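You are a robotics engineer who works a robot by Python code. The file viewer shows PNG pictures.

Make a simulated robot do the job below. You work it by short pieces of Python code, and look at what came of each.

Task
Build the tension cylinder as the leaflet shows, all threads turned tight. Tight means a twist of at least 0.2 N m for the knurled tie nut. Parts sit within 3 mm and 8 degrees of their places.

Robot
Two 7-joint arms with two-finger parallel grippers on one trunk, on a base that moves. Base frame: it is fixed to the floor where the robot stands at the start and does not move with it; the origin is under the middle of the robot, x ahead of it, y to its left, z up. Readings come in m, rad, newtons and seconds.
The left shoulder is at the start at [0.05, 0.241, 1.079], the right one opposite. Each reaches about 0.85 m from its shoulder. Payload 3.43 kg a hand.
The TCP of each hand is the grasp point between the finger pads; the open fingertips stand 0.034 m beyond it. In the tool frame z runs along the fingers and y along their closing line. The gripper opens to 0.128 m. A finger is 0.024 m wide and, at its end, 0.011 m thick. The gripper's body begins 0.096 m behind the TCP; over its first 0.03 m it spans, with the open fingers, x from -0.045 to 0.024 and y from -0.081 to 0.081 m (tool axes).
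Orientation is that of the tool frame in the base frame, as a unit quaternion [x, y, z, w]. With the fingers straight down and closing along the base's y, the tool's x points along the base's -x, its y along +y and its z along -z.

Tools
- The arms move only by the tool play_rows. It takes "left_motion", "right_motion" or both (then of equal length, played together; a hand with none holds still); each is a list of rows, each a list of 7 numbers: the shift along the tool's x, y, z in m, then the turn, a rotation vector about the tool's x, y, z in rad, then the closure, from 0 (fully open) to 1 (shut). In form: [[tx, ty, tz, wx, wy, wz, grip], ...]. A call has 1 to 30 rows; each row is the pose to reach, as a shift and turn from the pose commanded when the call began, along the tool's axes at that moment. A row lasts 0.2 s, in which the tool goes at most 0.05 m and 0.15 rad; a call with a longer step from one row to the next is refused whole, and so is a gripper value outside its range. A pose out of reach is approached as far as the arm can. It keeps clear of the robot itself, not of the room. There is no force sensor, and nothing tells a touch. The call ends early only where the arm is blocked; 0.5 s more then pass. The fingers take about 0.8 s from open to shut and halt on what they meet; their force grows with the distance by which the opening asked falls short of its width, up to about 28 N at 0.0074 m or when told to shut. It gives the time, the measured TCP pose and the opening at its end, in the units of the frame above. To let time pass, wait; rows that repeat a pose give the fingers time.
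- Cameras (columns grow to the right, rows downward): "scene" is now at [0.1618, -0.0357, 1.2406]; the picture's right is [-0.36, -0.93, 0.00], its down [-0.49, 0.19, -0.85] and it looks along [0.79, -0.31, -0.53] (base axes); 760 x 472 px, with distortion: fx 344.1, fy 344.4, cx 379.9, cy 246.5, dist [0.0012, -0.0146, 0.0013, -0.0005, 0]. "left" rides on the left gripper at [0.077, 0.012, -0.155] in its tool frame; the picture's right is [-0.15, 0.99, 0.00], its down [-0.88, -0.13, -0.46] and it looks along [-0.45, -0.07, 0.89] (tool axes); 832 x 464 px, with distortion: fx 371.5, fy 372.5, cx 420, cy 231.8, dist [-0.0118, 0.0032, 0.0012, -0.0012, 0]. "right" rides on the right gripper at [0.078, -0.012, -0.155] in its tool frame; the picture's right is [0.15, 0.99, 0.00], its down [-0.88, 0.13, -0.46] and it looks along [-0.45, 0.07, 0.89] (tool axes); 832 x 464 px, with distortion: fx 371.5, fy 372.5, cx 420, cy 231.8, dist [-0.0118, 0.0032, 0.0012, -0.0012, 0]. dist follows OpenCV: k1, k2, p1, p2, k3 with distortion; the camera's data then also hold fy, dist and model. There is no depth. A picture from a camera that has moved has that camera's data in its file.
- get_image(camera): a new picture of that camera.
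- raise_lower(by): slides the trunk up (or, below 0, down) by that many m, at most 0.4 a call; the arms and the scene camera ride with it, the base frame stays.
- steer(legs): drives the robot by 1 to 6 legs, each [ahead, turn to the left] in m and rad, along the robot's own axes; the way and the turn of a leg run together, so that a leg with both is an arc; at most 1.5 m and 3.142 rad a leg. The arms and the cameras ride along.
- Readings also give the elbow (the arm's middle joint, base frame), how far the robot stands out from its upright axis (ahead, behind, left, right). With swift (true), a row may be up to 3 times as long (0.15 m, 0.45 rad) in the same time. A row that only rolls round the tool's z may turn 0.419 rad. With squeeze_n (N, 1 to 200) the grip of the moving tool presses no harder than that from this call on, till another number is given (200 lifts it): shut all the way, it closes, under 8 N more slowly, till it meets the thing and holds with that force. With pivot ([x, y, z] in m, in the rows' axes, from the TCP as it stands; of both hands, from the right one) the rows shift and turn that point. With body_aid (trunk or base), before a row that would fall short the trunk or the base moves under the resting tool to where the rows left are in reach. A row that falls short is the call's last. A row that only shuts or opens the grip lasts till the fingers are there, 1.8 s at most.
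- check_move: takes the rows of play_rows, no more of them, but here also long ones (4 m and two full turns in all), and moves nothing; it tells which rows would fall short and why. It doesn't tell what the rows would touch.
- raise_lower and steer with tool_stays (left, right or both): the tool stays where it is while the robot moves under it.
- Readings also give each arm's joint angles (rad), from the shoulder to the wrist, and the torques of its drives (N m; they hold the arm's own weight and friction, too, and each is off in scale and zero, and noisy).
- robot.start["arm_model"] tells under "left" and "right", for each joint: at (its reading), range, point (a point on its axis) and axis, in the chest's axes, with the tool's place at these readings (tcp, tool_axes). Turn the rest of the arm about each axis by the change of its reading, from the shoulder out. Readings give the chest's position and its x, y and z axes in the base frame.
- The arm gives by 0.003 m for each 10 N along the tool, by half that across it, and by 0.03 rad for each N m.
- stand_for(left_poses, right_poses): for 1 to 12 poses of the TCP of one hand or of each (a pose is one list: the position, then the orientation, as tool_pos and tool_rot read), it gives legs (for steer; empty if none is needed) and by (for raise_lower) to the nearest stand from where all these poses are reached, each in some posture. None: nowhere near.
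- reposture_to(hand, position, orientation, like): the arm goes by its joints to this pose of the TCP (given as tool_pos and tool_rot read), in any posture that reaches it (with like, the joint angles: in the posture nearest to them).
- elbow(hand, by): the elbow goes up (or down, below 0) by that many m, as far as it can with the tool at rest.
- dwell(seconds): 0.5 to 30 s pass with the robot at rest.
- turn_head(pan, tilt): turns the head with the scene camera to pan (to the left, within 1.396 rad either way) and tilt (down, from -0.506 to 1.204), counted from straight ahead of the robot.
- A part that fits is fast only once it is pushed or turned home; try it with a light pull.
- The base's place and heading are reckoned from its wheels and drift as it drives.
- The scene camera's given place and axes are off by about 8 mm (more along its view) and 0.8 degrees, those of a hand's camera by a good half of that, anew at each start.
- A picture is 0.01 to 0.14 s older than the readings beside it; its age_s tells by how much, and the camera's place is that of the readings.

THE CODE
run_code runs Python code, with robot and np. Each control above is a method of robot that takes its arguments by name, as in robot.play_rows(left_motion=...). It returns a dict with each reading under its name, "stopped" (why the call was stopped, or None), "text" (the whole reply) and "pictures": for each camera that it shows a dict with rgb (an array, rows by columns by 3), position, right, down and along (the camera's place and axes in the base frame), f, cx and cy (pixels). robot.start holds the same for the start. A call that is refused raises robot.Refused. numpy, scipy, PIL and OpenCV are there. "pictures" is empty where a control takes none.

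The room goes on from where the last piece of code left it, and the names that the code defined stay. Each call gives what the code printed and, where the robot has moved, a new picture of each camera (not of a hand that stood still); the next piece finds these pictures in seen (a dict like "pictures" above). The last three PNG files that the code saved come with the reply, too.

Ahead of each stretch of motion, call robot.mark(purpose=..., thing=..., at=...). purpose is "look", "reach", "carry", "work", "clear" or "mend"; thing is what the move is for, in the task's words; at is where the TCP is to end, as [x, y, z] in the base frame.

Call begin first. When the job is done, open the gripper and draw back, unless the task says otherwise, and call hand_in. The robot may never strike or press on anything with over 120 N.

Request:
begin()

```text
The code runs in /workdir/runs/start0.
t: 0.0
left_tool_pos: [0.3905, 0.2022, 1.0998]
left_tool_rot: [-0.002, 1.0, -0.001, 0.0]
left_gripper_width: 0.128
left_joint angles: [2.236, 0.752, -1.595, 1.716, 2.136, -1.908, 1.059]
left_joint torques: [10.33, -1.07, 5.21, -3.26, -0.07, 0.03, -0.02]
left_elbow: [0.2388, 0.439, 1.227]
right_tool_pos: [0.409, -0.1643, 1.1036]
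right_tool_rot: [-0.001, 1.0, 0.0, 0.0]
right_gripper_width: 0.1281
right_joint angles: [2.269, 0.618, -1.667, 1.618, -0.979, 1.847, -2.086]
right_joint torques: [10.18, -1.5, 6.49, -2.17, -0.19, 0.05, -0.03]
right_elbow: [0.2537, -0.4047, 1.2463]
trunk travel left (down, up): [-0.25, 0.151]
robot x, y, heading: [0.0025, -0.001, -0.005]
stands out: [0.455, 0.28, 0.5, 0.469]
chest position: [0.001, 0.001, 1.0791]
chest axes: [[1.0, 0.0, 0.0], [0.0, 1.0, 0.0], [0.0, 0.0, 1.0]]
head pan, tilt: [-0.37, 0.557]
at 0 s; pictures: scene, right, left
```

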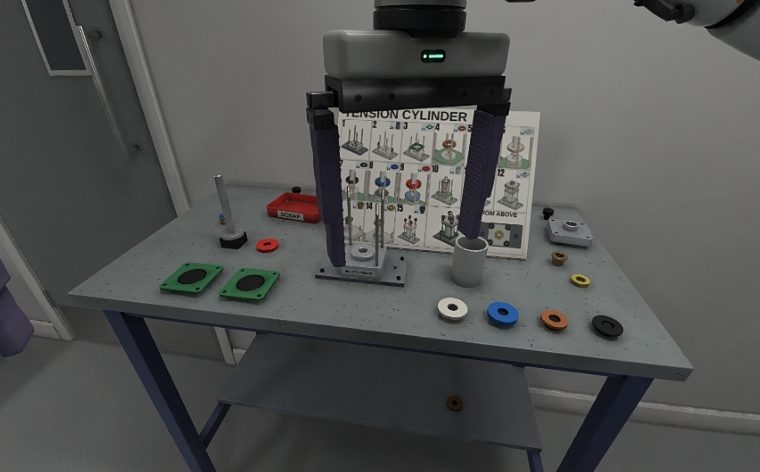

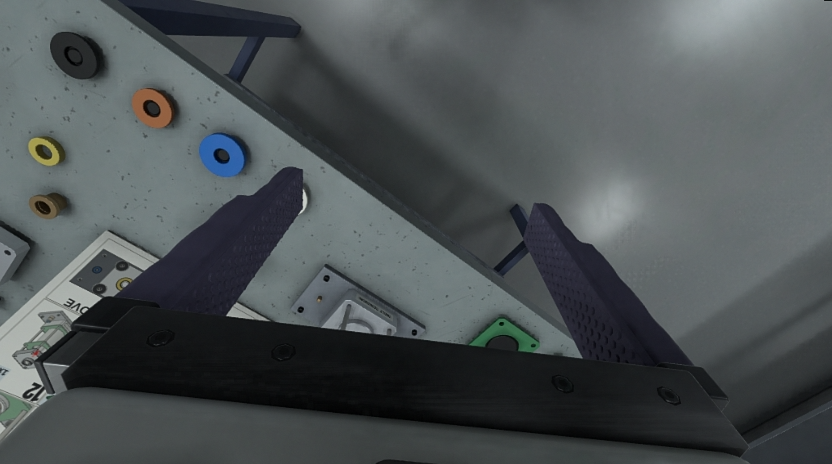

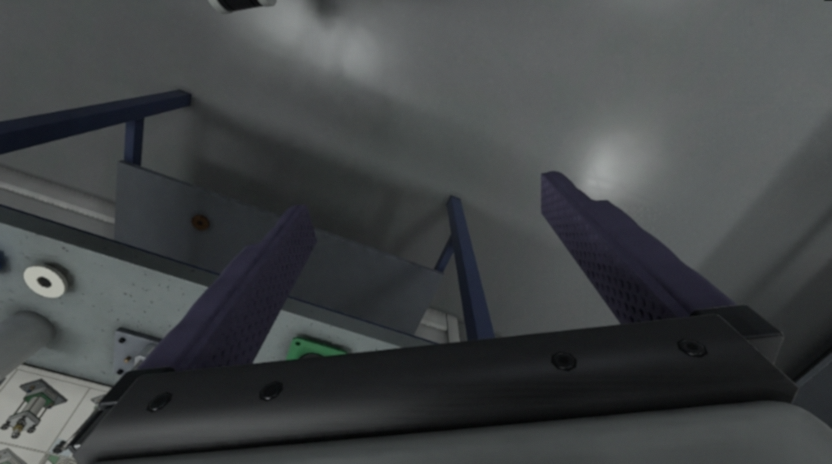

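```python
import cv2, json
from PIL import Image
s=robot.start
print(s.keys())
for k,v in s.items():
    if k not in('pictures','text'): print(k, v)
p=s['pictures']
for k in p: print(k,{a:(b if a!='rgb' else b.shape) for a,b in p[k].items()})
def crop(img,box,scale,name):
    x0,y0,x1,y1=box
    im=Image.fromarray(img[y0:y1,x0:x1]).resize((int((x1-x0)*scale),int((y1-y0)*scale)),Image.LANCZOS)
    im.save(name)
crop(p['scene']['rgb'],(320,95,560,265),6,'a.png')
crop(p['scene']['rgb'],(140,160,420,320),5,'b.png')
crop(p['scene']['rgb'],(420,190,660,430),5,'c.png')
```

```text
dict_keys(['stopped', 'text', 't', 'left_tool_pos', 'left_tool_rot', 'left_gripper_width', 'left_joint angles', 'left_joint torques', 'left_elbow', 'right_tool_pos', 'right_tool_rot', 'right_gripper_width', 'right_joint angles', 'right_joint torques', 'right_elbow', 'trunk travel left (down, up)', 'robot x, y, heading', 'stands out', 'chest position', 'chest axes', 'head pan, tilt', 'pictures', 'arm_model'])
stopped None
t 0.0
left_tool_pos [0.3905, 0.2022, 1.0998]
left_tool_rot [-0.002, 1.0, -0.001, 0.0]
left_gripper_width 0.128
left_joint angles [2.236, 0.752, -1.595, 1.716, 2.136, -1.908, 1.059]
left_joint torques [10.33, -1.07, 5.21, -3.26, -0.07, 0.03, -0.02]
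left_elbow [0.2388, 0.439, 1.227]
right_tool_pos [0.409, -0.1643, 1.1036]
right_tool_rot [-0.001, 1.0, 0.0, 0.0]
right_gripper_width 0.1281
right_joint angles [2.269, 0.618, -1.667, 1.618, -0.979, 1.847, -2.086]
right_joint torques [10.18, -1.5, 6.49, -2.17, -0.19, 0.05, -0.03]
right_elbow [0.2537, -0.4047, 1.2463]
trunk travel left (down, up) [-0.25, 0.151]
robot x, y, heading [0.0025, -0.001, -0.005]
stands out [0.455, 0.28, 0.5, 0.469]
chest position [0.001, 0.001, 1.0791]
chest axes [[1.0, 0.0, 0.0], [0.0, 1.0, 0.0], [0.0, 0.0, 1.0]]
head pan, tilt [-0.37, 0.557]
arm_model {'left': {'at': [2.23524, 0.75154, -1.59523, 1.71601, 2.13558, -1.90747, 1.05889], 'range': [[-1.15192, 2.96706], [-0.40143, 2.56563], [-2.56563, 2.56563], [0.03491, 2.51327], [-2.86234, 2.86234], [-2.00713, 2.00713], [-3.00197, 3.00197]], 'point': [[0.05, 0.1767, 0.0], [0.05, 0.2411, 0.0], [0.1035, 0.3047, 0.0419], [0.2394, 0.4382, 0.1477], [0.2968, 0.3707, 0.1896], [0.3914, 0.2032, 0.2574], [0.3914, 0.203, 0.2024]], 'axis': [[0.0, -1.0, 0.0], [-0.6166, 0.0, 0.7873], [-0.5752, -0.6828, -0.4505], [0.6032, 0.0179, -0.7974], [-0.4634, 0.8215, -0.3322], [-0.8712, -0.491, 0.0012], [0.0001, 0.0023, 1.0]], 'slides': [False, False, False, False, False, False, False], 'tcp': [0.3913, 0.2026, 0.0214], 'tool_axes': [[-1.0, -0.0014, 0.0001], [-0.0014, 1.0, -0.0023], [-0.0001, -0.0023, -1.0]]}, 'right': {'at': [2.2691, 0.61837, -1.66696, 1.61757, -0.97861, 1.84673, -2.08567], 'range': [[-1.15192, 2.96706], [-0.40143, 2.56563], [-2.56563, 2.56563], [0.03491, 2.51327], [-2.86234, 2.86234], [-2.00713, 2.00713], [-3.00197, 3.00197]], 'point': [[0.05, -0.1768, 0.0], [0.05, -0.2412, 0.0], [0.108, -0.2951, 0.0487], [0.2535, -0.4046, 0.1684], [0.312, -0.3351, 0.2053], [0.4086, -0.1643, 0.2609], [0.4087, -0.1642, 0.2059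]], 'axis': [[0.0, -1.0, 0.0], [0.643, 0.0, -0.7659], [0.6241, -0.5797, 0.5239], [-0.5974, 0.0782, 0.7981], [0.4739, 0.8373, 0.2726], [-0.8703, 0.4926, -0.0002], [0.0003, 0.0001, -1.0]], 'slides': [False, False, False, False, False, False, False], 'tcp': [0.4087, -0.1642, 0.0249], 'tool_axes': [[-1.0, 0.0001, -0.0003], [0.0001, 1.0, 0.0001], [0.0003, 0.0001, -1.0]]}}
scene {'position': array([ 0.1618, -0.0357,  1.2406]), 'right': array([-0.3621, -0.9321,  0.    ]), 'down': array([-0.4924,  0.1913, -0.8491]), 'along': array([ 0.7914, -0.3075, -0.5283]), 'f': 344.1, 'cx': 379.9, 'cy': 246.5, 'fy': 344.4, 'dist': array([ 0.0012, -0.0146,  0.0013, -0.0005,  0.    ]), 'model': 'radial', 'age_s': 0.018, 'rgb': (472, 760, 3)}
right {'position': array([ 0.3302, -0.1744,  1.259 ]), 'right': array([-1.450e-01,  9.894e-01,  8.000e-04]), 'down': array([0.8808, 0.1287, 0.4557]), 'along': array([ 0.4508,  0.0668, -0.8901]), 'f': 371.5, 'cx': 420.0, 'cy': 231.8, 'fy': 372.5, 'dist': array([-0.0118,  0.0032,  0.0012, -0.0012,  0.    ]), 'model': 'radial', 'age_s': 0.047, 'rgb': (464, 832, 3)}
left {'position': array([0.3135, 0.2129, 1.2562]), 'right': array([ 0.1448,  0.9894, -0.0015]), 'down': array([ 0.8811, -0.1283,  0.4554]), 'along': array([ 0.4504, -0.0672, -0.8903]), 'f': 371.5, 'cx': 420.0, 'cy': 231.8, 'fy': 372.5, 'dist': array([-0.0118,  0.0032,  0.0012, -0.0012,  0.    ]), 'model': 'radial', 'age_s': 0.024, 'rgb': (464, 832, 3)}
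at 0 s; pictures: a.png, b.png, c.png
```

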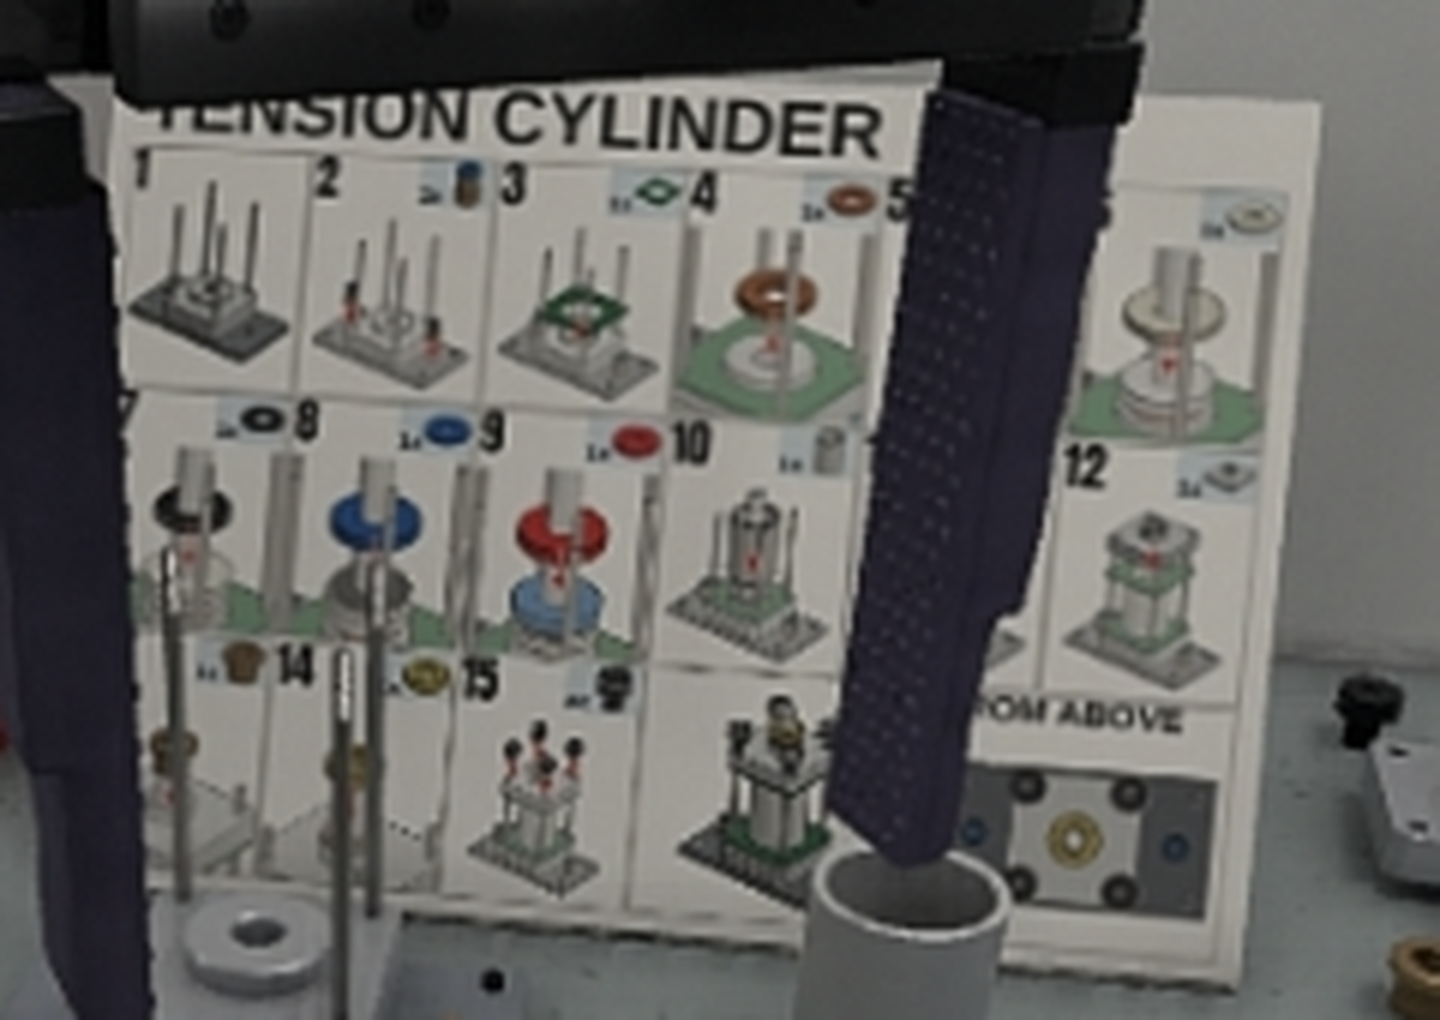

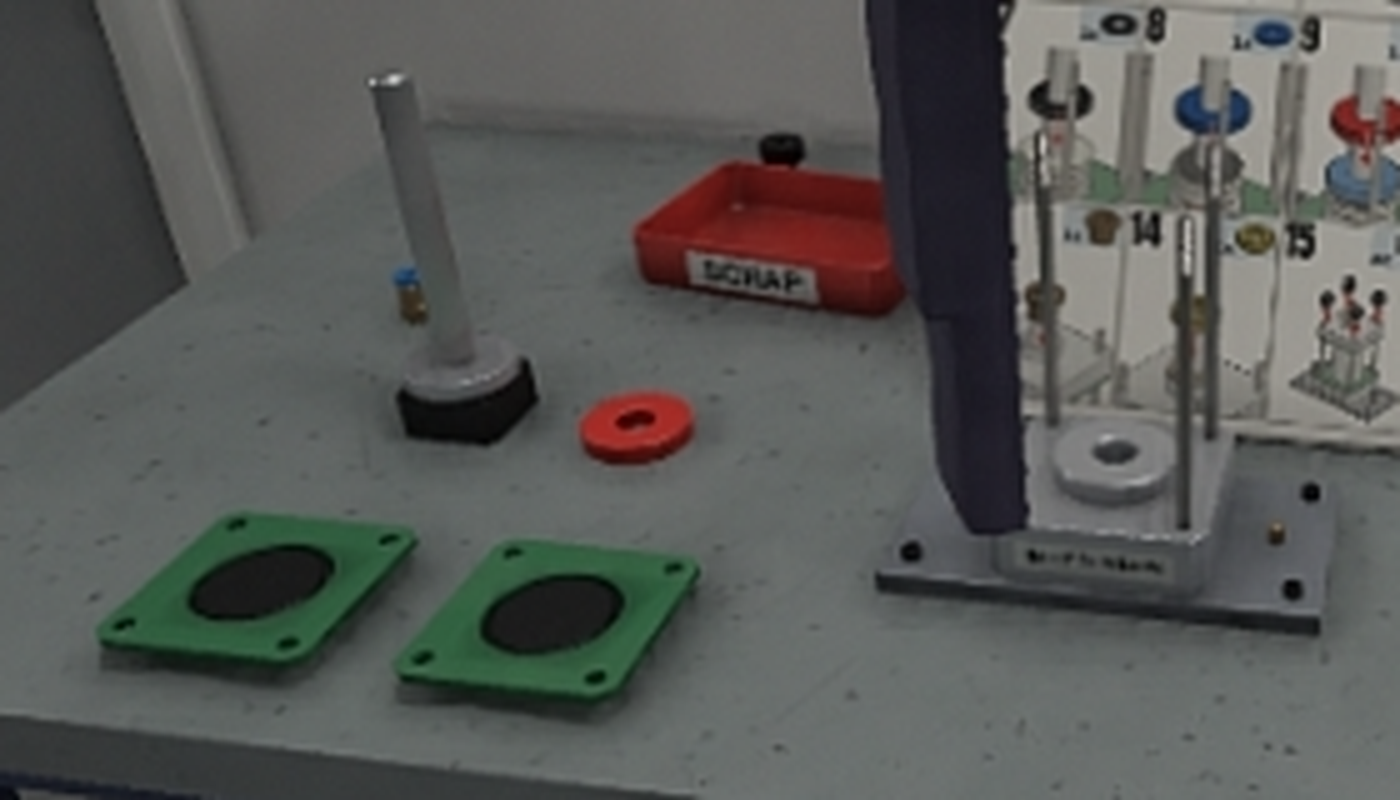

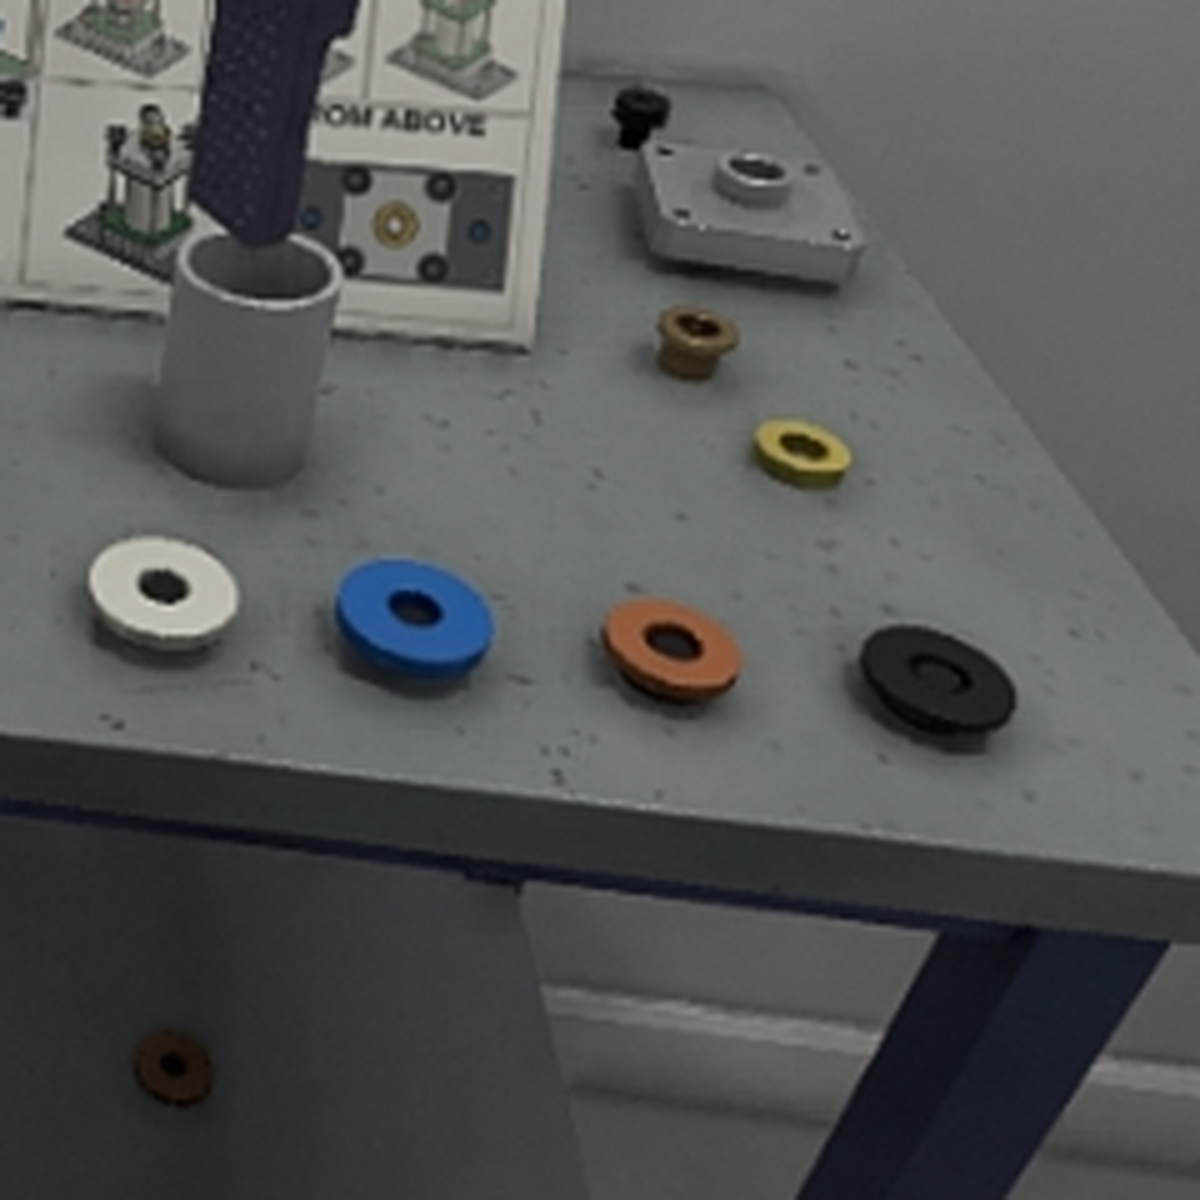

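```python
from scipy.spatial.transform import Rotation as Rot
np.set_printoptions(precision=4,suppress=True,linewidth=160)
def Kd(c):
    return np.array([[c['f'],0,c['cx']],[0,c['fy'],c['cy']],[0,0,1.]]),np.array(c['dist'],float)
def camR(c):
    R=np.stack([c['right'],c['down'],c['along']],1).astype(float)
    U,_,Vt=np.linalg.svd(R); return U@Vt
def ray(c,uv):
    K,d=Kd(c)
    xy=cv2.undistortPoints(np.array(uv,float).reshape(-1,1,2),K,d).reshape(-1,2)
    v=np.c_[xy,np.ones(len(xy))]@camR(c).T
    v/=np.linalg.norm(v,axis=1,keepdims=True)
    return v[0] if np.ndim(uv)==1 else v
def onz(c,uv,z):
    v=ray(c,uv); o=np.array(c['position'],float)
    t=(z-o[2])/v[...,2]
    return o+v*np.asarray(t)[...,None]
def proj(c,P):
    K,d=Kd(c); P=np.array(P,float); one=P.ndim==1
    Q=(P.reshape(-1,3)-c['position'])@camR(c)
    uv=cv2.projectPoints(Q,np.zeros(3),np.zeros(3),K,d)[0].reshape(-1,2)
    return uv[0] if one else uv
def tri(obs):
    A=np.zeros((3,3));b=np.zeros(3)
    for c,uv in obs:
        v=ray(c,uv);M=np.eye(3)-np.outer(v,v);A+=M;b+=M@c['position']
    X=np.linalg.solve(A,b)
    return X,[np.round(proj(c,X)-uv,1) for c,uv in obs]
P0=robot.start['pictures']
for n,a,b in [('blue',(502.8,312),(222,155)),('orange',(554.4,318.6),(152,108)),('black',(607.6,325),(74,56)),('yellow',(580.4,279),(44,151)),('bush',(559.6,255),(45,206))]:
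    print(n,tri([(P0['scene'],a),(P0['right'],b)]))
print('white',tri([(P0['scene'],(452.6,307)),(P0['left'],(44,282))]))
print('shelf',tri([(P0['scene'],(454.6,403)),(P0['left'],(200,222))]))
ims=[robot.get_image(camera='scene') for i in range(2)]
print(ims[0].keys(), ims[0]['pictures'].keys())
a,b=[i['pictures']['scene']['rgb'].astype(float) for i in ims]
print(np.std(a-b))
crop(P0['right']['rgb'],(0,200,240,464),4,'a.png')
crop(P0['right']['rgb'],(270,240,560,370),5,'b.png')
crop(P0['left']['rgb'],(0,190,260,464),4,'c.png')
```

```text
blue (array([ 0.4701, -0.3673,  0.865 ]), [array([1.9, 0.1]), array([2.4, 1.7])])
orange (array([ 0.4306, -0.4348,  0.8632]), [array([ 2. , -0.1]), array([2.9, 1.8])])
black (array([ 0.3912, -0.502 ,  0.862 ]), [array([ 2. , -0.2]), array([3.4, 1.9])])
yellow (array([ 0.4938, -0.5593,  0.8616]), [array([ 1.9, -0.3]), array([3.8, 1.6])])
bush (array([ 0.5534, -0.5643,  0.8758]), [array([ 1.5, -0.2]), array([3. , 1.1])])
white (array([ 0.5095, -0.2961,  0.8682]), [array([ 0.1, -1.1]), array([ 0.9, -1.3])])
shelf (array([ 0.6723, -0.4763,  0.2959]), [array([ 0.1, -1.7]), array([ 0.7, -1.5])])
dict_keys(['stopped', 'text', 'taken', 'pictures']) dict_keys(['scene'])
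1.0824626165745066
at 0 s; pictures: a.png, b.png, c.png
```

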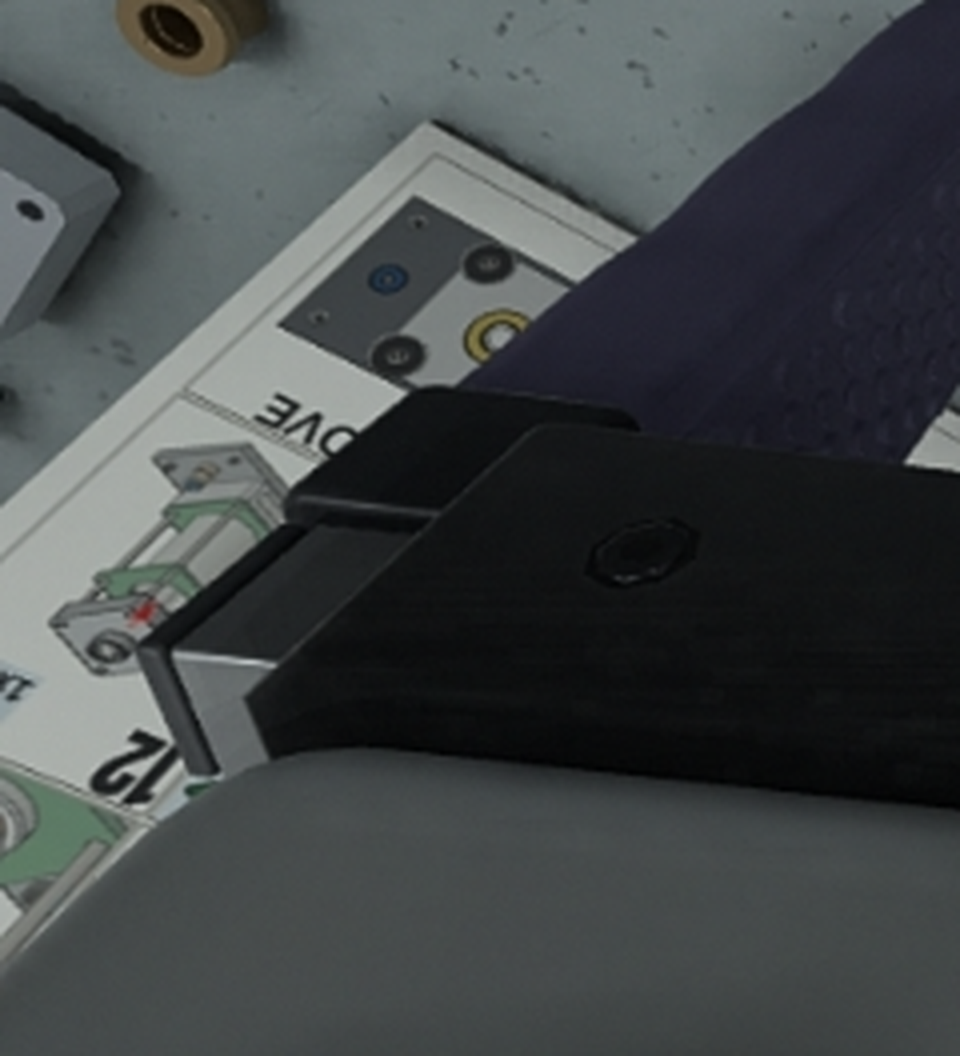

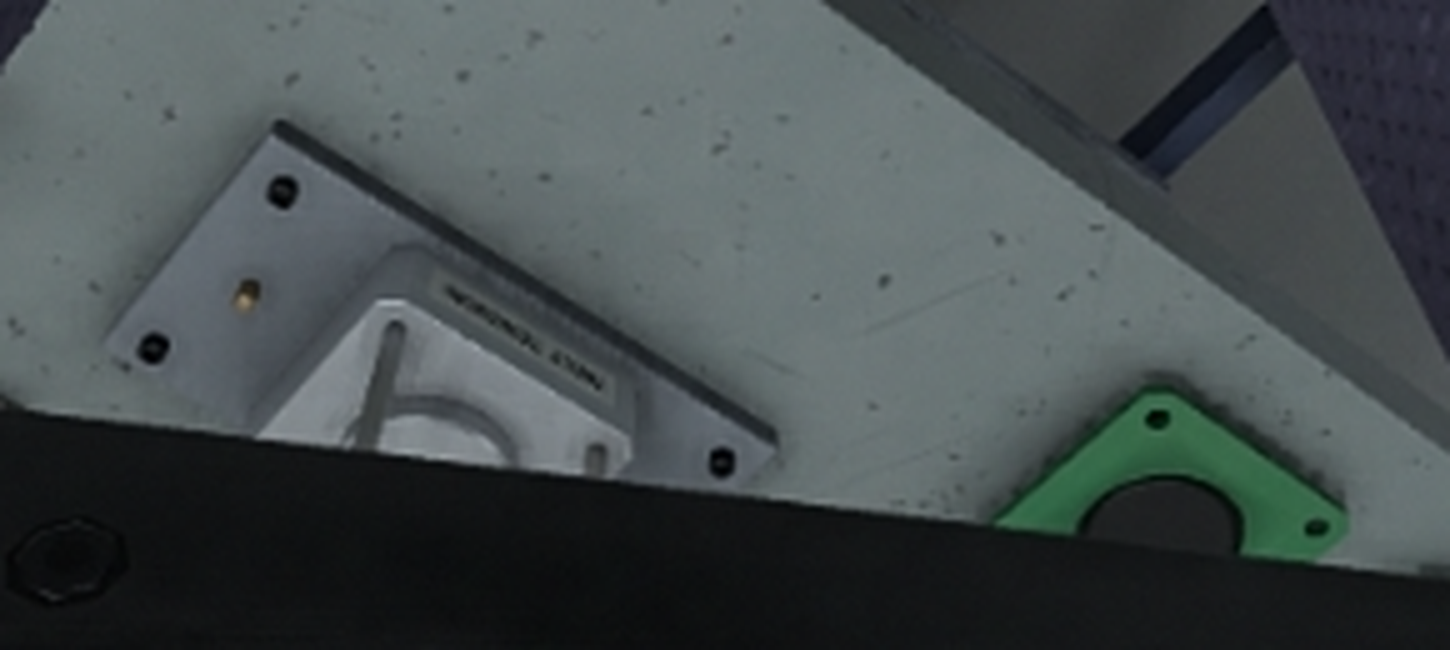

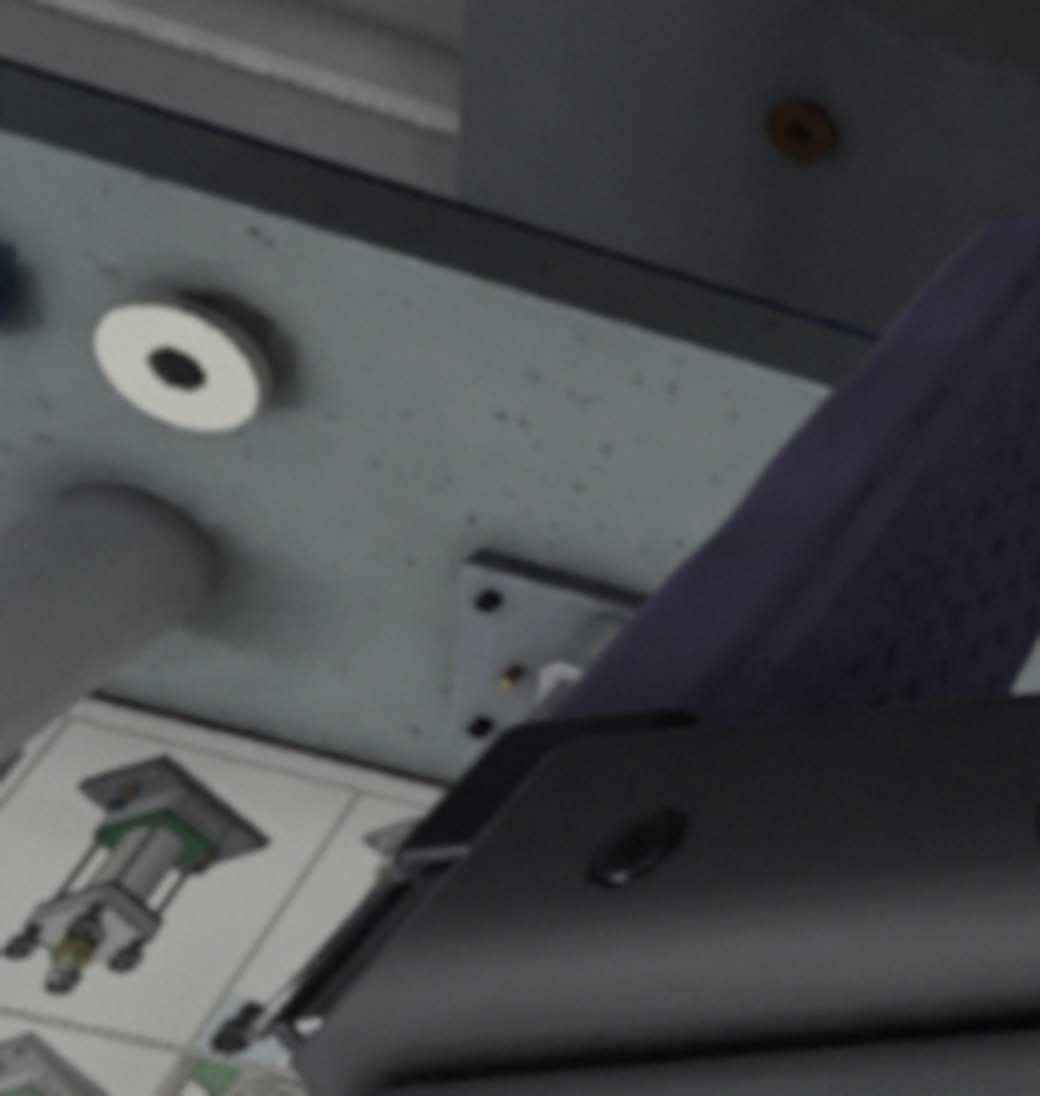

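```python
c=P0['scene']
for n,uv,z in [('FL',(68,292),.85),('FR',(693,368),.85),('BL',(224,184),.85),('BR',(578,207),.85),('plateFL',(316,274),.858),('plateFR',(404,284),.858),('plateBR',(407,256),.858),('boss',(363,250),.895),
 ('g1',(192,276),.865),('g2',(250.5,282.5),.865),('red',(267.5,244),.86),('rod',(233,233),.875),('fit1',(222,223),.85),('nutA',(296.4,190),.875),('nutB',(548,211),.875),('cap',(571,225),.885),('barrel',(467,279),.85),('leafBR',(526,259),.85),('leafBL',(345,244),.85),('tray',(293,222),.85)]:
    print(n,onz(c,uv,z))
a=onz(c,(68,292),.85);b=onz(c,(693,368),.85)
d=(a-b);print(np.linalg.norm(d),np.degrees(np.arctan2(d[1],d[0]))-90)
acc=np.mean([robot.get_image(camera='scene')['pictures']['scene']['rgb'].astype(float) for i in range(8)],0)
acc8=np.clip(acc,0,255).astype(np.uint8)
crop(acc8,(335,110,445,190),12,'a.png')
crop(acc8,(335,180,445,255),12,'b.png')
crop(np.clip(acc*1.6,0,255).astype(np.uint8),(200,320,560,472),4,'c.png')
```

```text
FL [0.8066 0.3116 0.85  ]
FR [ 0.2945 -0.5525  0.85  ]
BL [1.2538 0.0481 0.85  ]
BR [ 0.7421 -0.8232  0.85  ]
plateFL [ 0.6878 -0.1122  0.858 ]
plateFR [ 0.601  -0.2526  0.858 ]
plateBR [ 0.6815 -0.2962  0.858 ]
boss [ 0.6795 -0.2029  0.895 ]
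g1 [0.7541 0.1005 0.865 ]
g2 [0.6953 0.0025 0.865 ]
red [ 0.8277 -0.039   0.86  ]
rod [0.8751 0.0255 0.875 ]
fit1 [0.9855 0.0533 0.85  ]
nutA [ 1.0645 -0.1417  0.875 ]
nutB [ 0.7141 -0.6861  0.875 ]
cap [ 0.6268 -0.6635  0.885 ]
barrel [ 0.5813 -0.3731  0.85  ]
leafBR [ 0.5949 -0.5226  0.85  ]
leafBL [ 0.784  -0.1961  0.85  ]
tray [ 0.9282 -0.1073  0.85  ]
1.0044040580297668 -30.65417894095141
at 0 s; pictures: a.png, b.png, c.png
```

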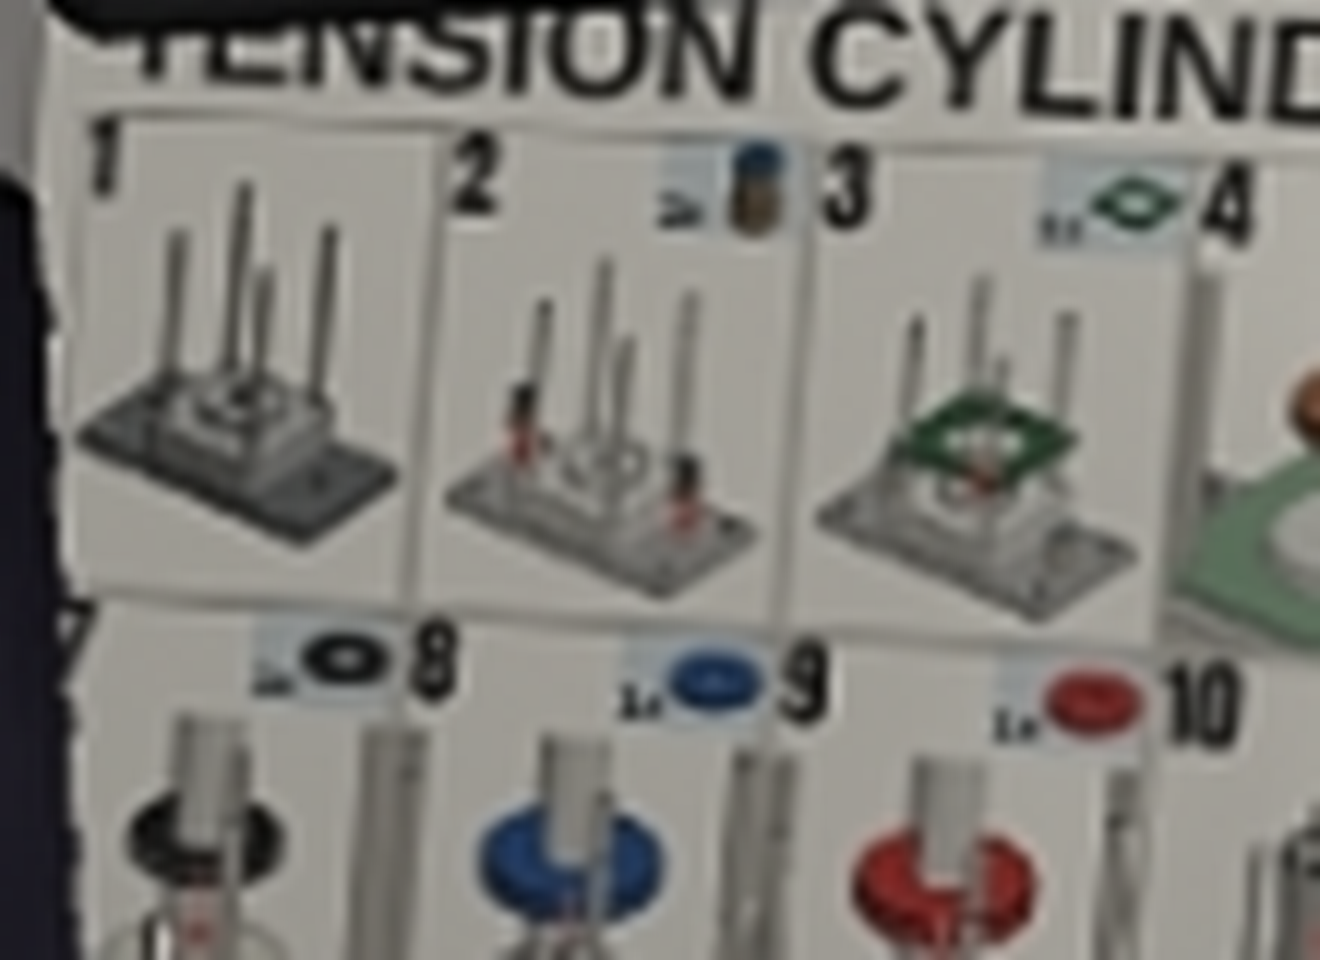

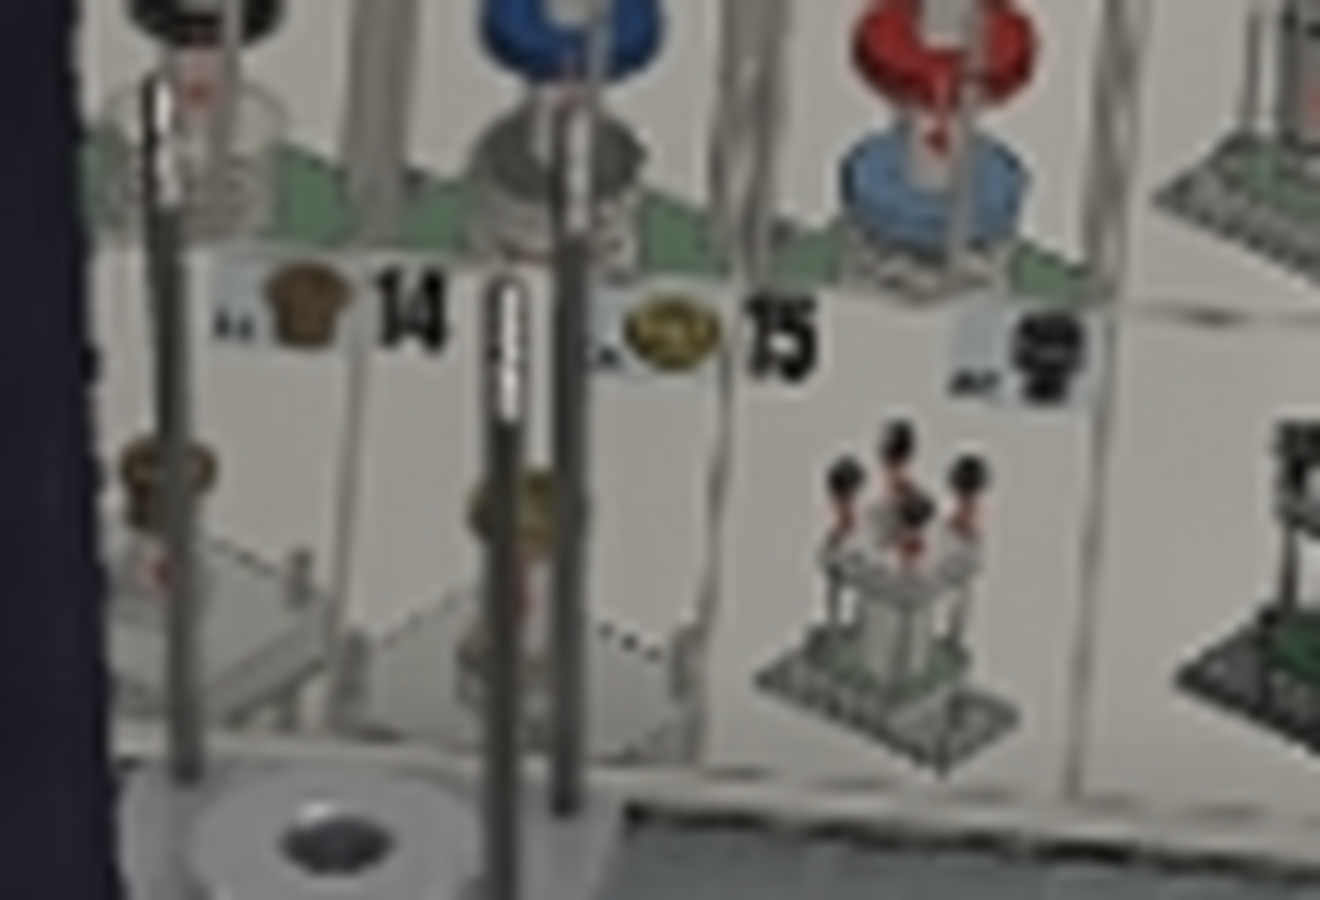

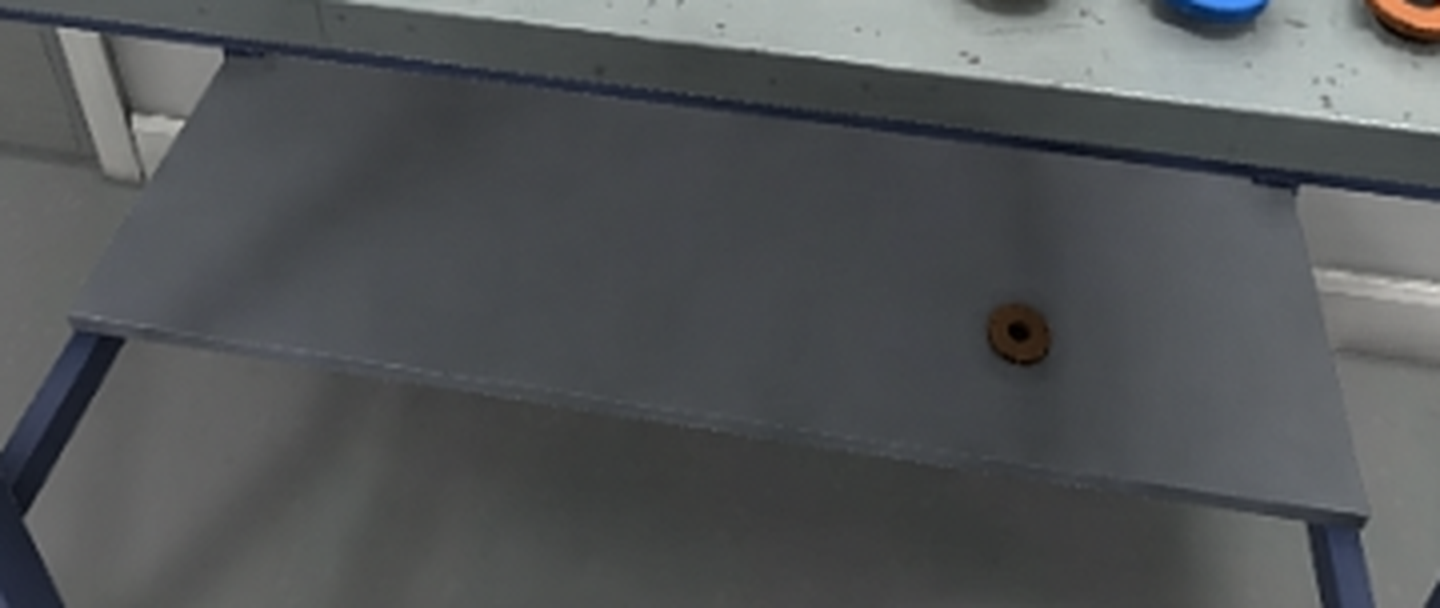

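```python
T0=np.array([0.5505,-0.1205]); th=np.radians(-30.65)
U=np.array([np.cos(th),np.sin(th)]);V=np.array([-np.sin(th),np.cos(th)])
def uv_(P): 
    d=np.array(P)[...,:2]-T0; return np.stack([d@U,d@V],-1)
for n,px,z in [('shelfFL',(218,399),.29),('shelfFR',(541,449),.29),('leafTR',(540,112),1.1)]:
    print(n,uv_(onz(c,px,z)))
for z in (1.06,1.08,1.1,1.12): print(z,uv_(onz(c,(540,112),z)))
print(uv_(onz(c,(526,259),.85)))
robot.mark(purpose='look',thing='bench and own base',at=[0.409,-0.164,1.104])
r=robot.turn_head(pan=0.0,tilt=1.05)
print(r['text'])
```

```text
shelfFL [0.1798 0.4688]
shelfFR [ 0.184  -0.4723]
leafTR [ 0.4277 -0.3324]
1.06 [ 0.6569 -0.3914]
1.08 [ 0.5423 -0.3619]
1.1 [ 0.4277 -0.3324]
1.12 [ 0.3132 -0.3029]
[ 0.2432 -0.3232]
t: 1.3
left_tool_pos: [0.3906, 0.2022, 1.0998]
left_tool_rot: [-0.002, 1.0, -0.001, 0.0]
left_gripper_width: 0.128
left_joint angles: [2.236, 0.752, -1.595, 1.716, 2.136, -1.908, 1.059]
left_joint torques: [10.4, -1.0, 5.33, -3.21, -0.05, 0.03, -0.05]
left_elbow: [0.2388, 0.439, 1.227]
right_tool_pos: [0.409, -0.1643, 1.1036]
right_tool_rot: [-0.001, 1.0, 0.0, 0.0]
right_gripper_width: 0.1281
right_joint angles: [2.269, 0.618, -1.667, 1.618, -0.979, 1.847, -2.086]
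right_joint torques: [10.12, -1.27, 6.5, -2.18, -0.17, 0.06, -0.01]
right_elbow: [0.2537, -0.4047, 1.2463]
trunk travel left (down, up): [-0.25, 0.151]
robot x, y, heading: [0.0025, -0.001, -0.005]
stands out: [0.455, 0.28, 0.5, 0.469]
chest position: [0.001, 0.001, 1.0792]
chest axes: [[1.0, 0.0, 0.0], [0.0, 1.0, 0.0], [0.0, 0.0, 1.0]]
head pan, tilt: [-0.002, 1.049]
at 1 s; pictures: scene
```

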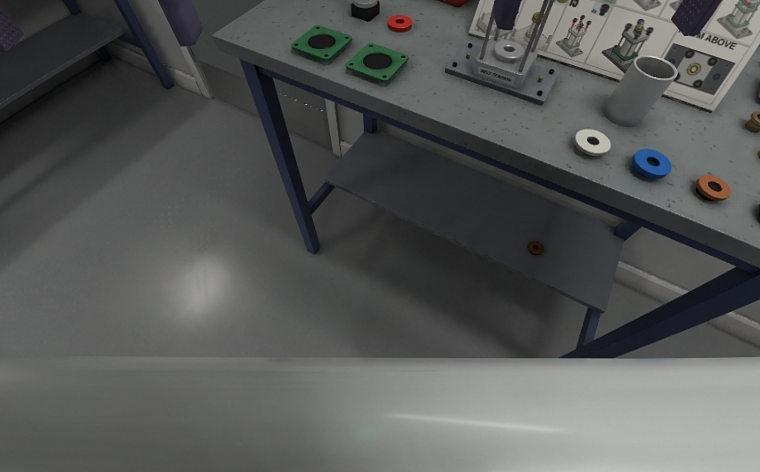

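```python
P1=dict(seen); print(P1['scene']['position'])
def sim(legs,x=0.0025,y=-0.001,h=-0.005):
    out=[]
    for d,t in legs:
        for i in range(10):
            x+=d/10*np.cos(h+t/20);y+=d/10*np.sin(h+t/20);h+=t/10;out.append((x,y,h))
    return np.array(out)
legs=[[0.13,0.22],[0.19,-0.75]]
S=sim(legs)
for x,y,h in S[4::5]:
    R=np.array([[np.cos(h),-np.sin(h)],[np.sin(h),np.cos(h)]])
    print(uv_([x,y]),np.degrees(h),uv_(R@[0.409,-0.164]+[x,y]),uv_(R@[0.39,0.2]+[x,y]))
robot.mark(purpose='reach',thing='bench with the tension cylinder parts',at=[0.587,-0.36,1.104])
r=robot.steer(legs=legs)
print(r['text'])
r=robot.turn_head(pan=0.0,tilt=0.6)
print(r['text'])
```

```text
[ 0.1417 -0.0001  1.1978]
[-0.4782 -0.1407] 6.016056848873643 [-0.0522 -0.028 ] [-0.2848  0.2526]
[-0.4283 -0.0991] 12.318592595312696 [-0.0172  0.0597] [-0.2792  0.3131]
[-0.3484 -0.0487] -9.167324722093174 [ 0.0923 -0.0515] [-0.0587  0.2802]
[-0.2556 -0.0311] -30.653242039499045 [ 0.1534 -0.1951] [0.1344 0.1689]
t: 4.8
left_tool_pos: [0.756, -0.0344, 1.1003]
left_tool_rot: [0.262, 0.965, -0.001, 0.0]
left_gripper_width: 0.128
left_joint angles: [2.234, 0.752, -1.593, 1.714, 2.135, -1.909, 1.058]
left_joint torques: [10.64, -0.84, 5.41, -3.06, -0.08, 0.04, -0.04]
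left_elbow: [0.7453, 0.2465, 1.2283]
right_tool_pos: [0.5845, -0.3583, 1.104]
right_tool_rot: [0.263, 0.965, 0.0, 0.0]
right_gripper_width: 0.1281
right_joint angles: [2.267, 0.618, -1.665, 1.618, -0.979, 1.847, -2.086]
right_joint torques: [10.05, -2.04, 6.43, -2.44, -0.16, 0.22, -0.1]
right_elbow: [0.3303, -0.4903, 1.2455]
trunk travel left (down, up): [-0.25, 0.151]
robot x, y, heading: [0.3171, -0.0104, -0.533]
stands out: [0.455, 0.28, 0.5, 0.469]
chest position: [0.3149, -0.0115, 1.0775]
chest axes: [[0.8617, -0.5074, -0.0002], [0.5074, 0.8617, 0.0002], [0.0001, -0.0002, 1.0]]
head pan, tilt: [-0.002, 1.049]
t: 6.1
left_tool_pos: [0.7561, -0.0346, 1.1003]
left_tool_rot: [0.262, 0.965, -0.001, 0.0]
left_gripper_width: 0.128
left_joint angles: [2.234, 0.75, -1.593, 1.714, 2.135, -1.909, 1.058]
left_joint torques: [10.36, -0.98, 5.34, -2.91, -0.1, 0.03, -0.02]
left_elbow: [0.7453, 0.2465, 1.2283]
right_tool_pos: [0.5845, -0.3583, 1.1041]
right_tool_rot: [0.263, 0.965, 0.0, 0.0]
right_gripper_width: 0.1281
right_joint angles: [2.267, 0.618, -1.665, 1.618, -0.979, 1.848, -2.086]
right_joint torques: [10.45, -0.92, 6.23, -2.22, -0.16, 0.06, 0.0]
right_elbow: [0.3303, -0.4903, 1.2455]
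trunk travel left (down, up): [-0.25, 0.151]
robot x, y, heading: [0.3174, -0.0105, -0.533]
stands out: [0.455, 0.28, 0.5, 0.469]
chest position: [0.315, -0.0115, 1.0775]
chest axes: [[0.8615, -0.5077, 0.0], [0.5077, 0.8615, 0.0], [0.0, 0.0, 1.0]]
head pan, tilt: [-0.002, 0.602]
at 6 s; pictures: scene, right, left
```

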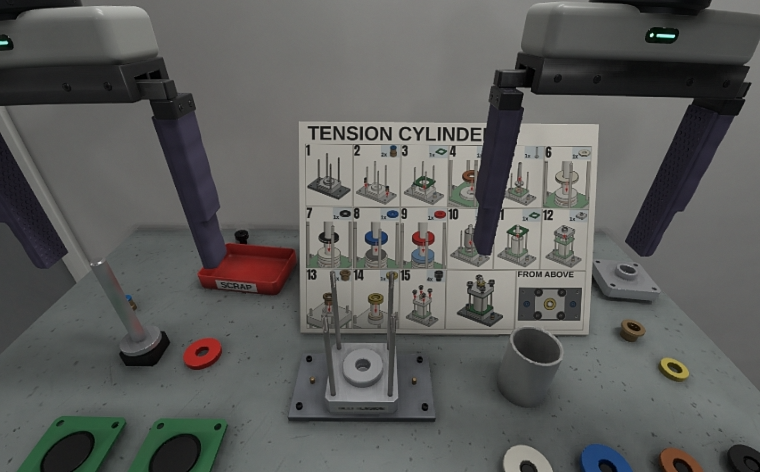

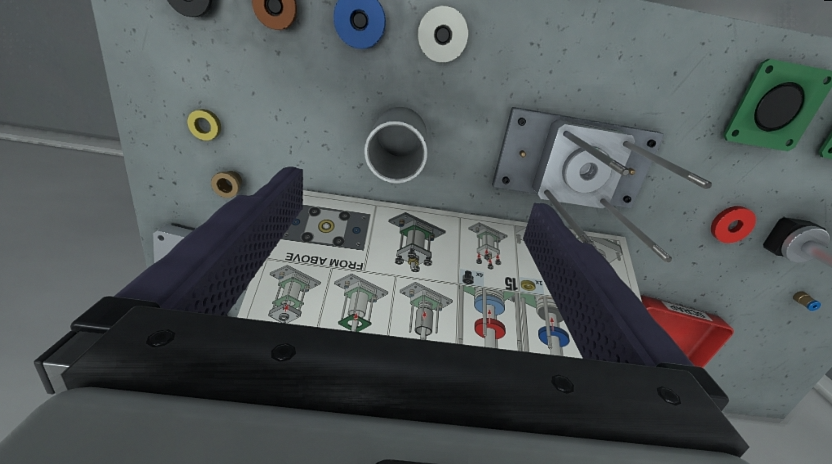

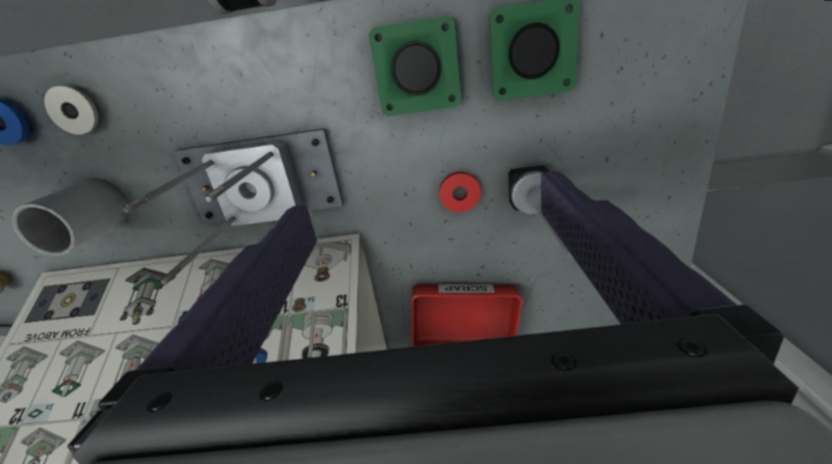

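```python
P2=dict(seen)
def avg(cam,n=8):
    L=[robot.get_image(camera=cam)['pictures'][cam] for i in range(n)]
    c=dict(L[-1]); c['rgb']=np.clip(np.mean([l['rgb'].astype(float) for l in L],0)+.5,0,255).astype(np.uint8); return c
P2={k:avg(k) for k in('scene','left','right')}
crop(P2['scene']['rgb'],(298,138,450,272),9,'a.png')
crop(P2['scene']['rgb'],(445,138,600,272),9,'b.png')
crop(P2['scene']['rgb'],(298,262,600,340),5,'c.png')
```

```text
at 6 s; pictures: a.png, b.png, c.png
```

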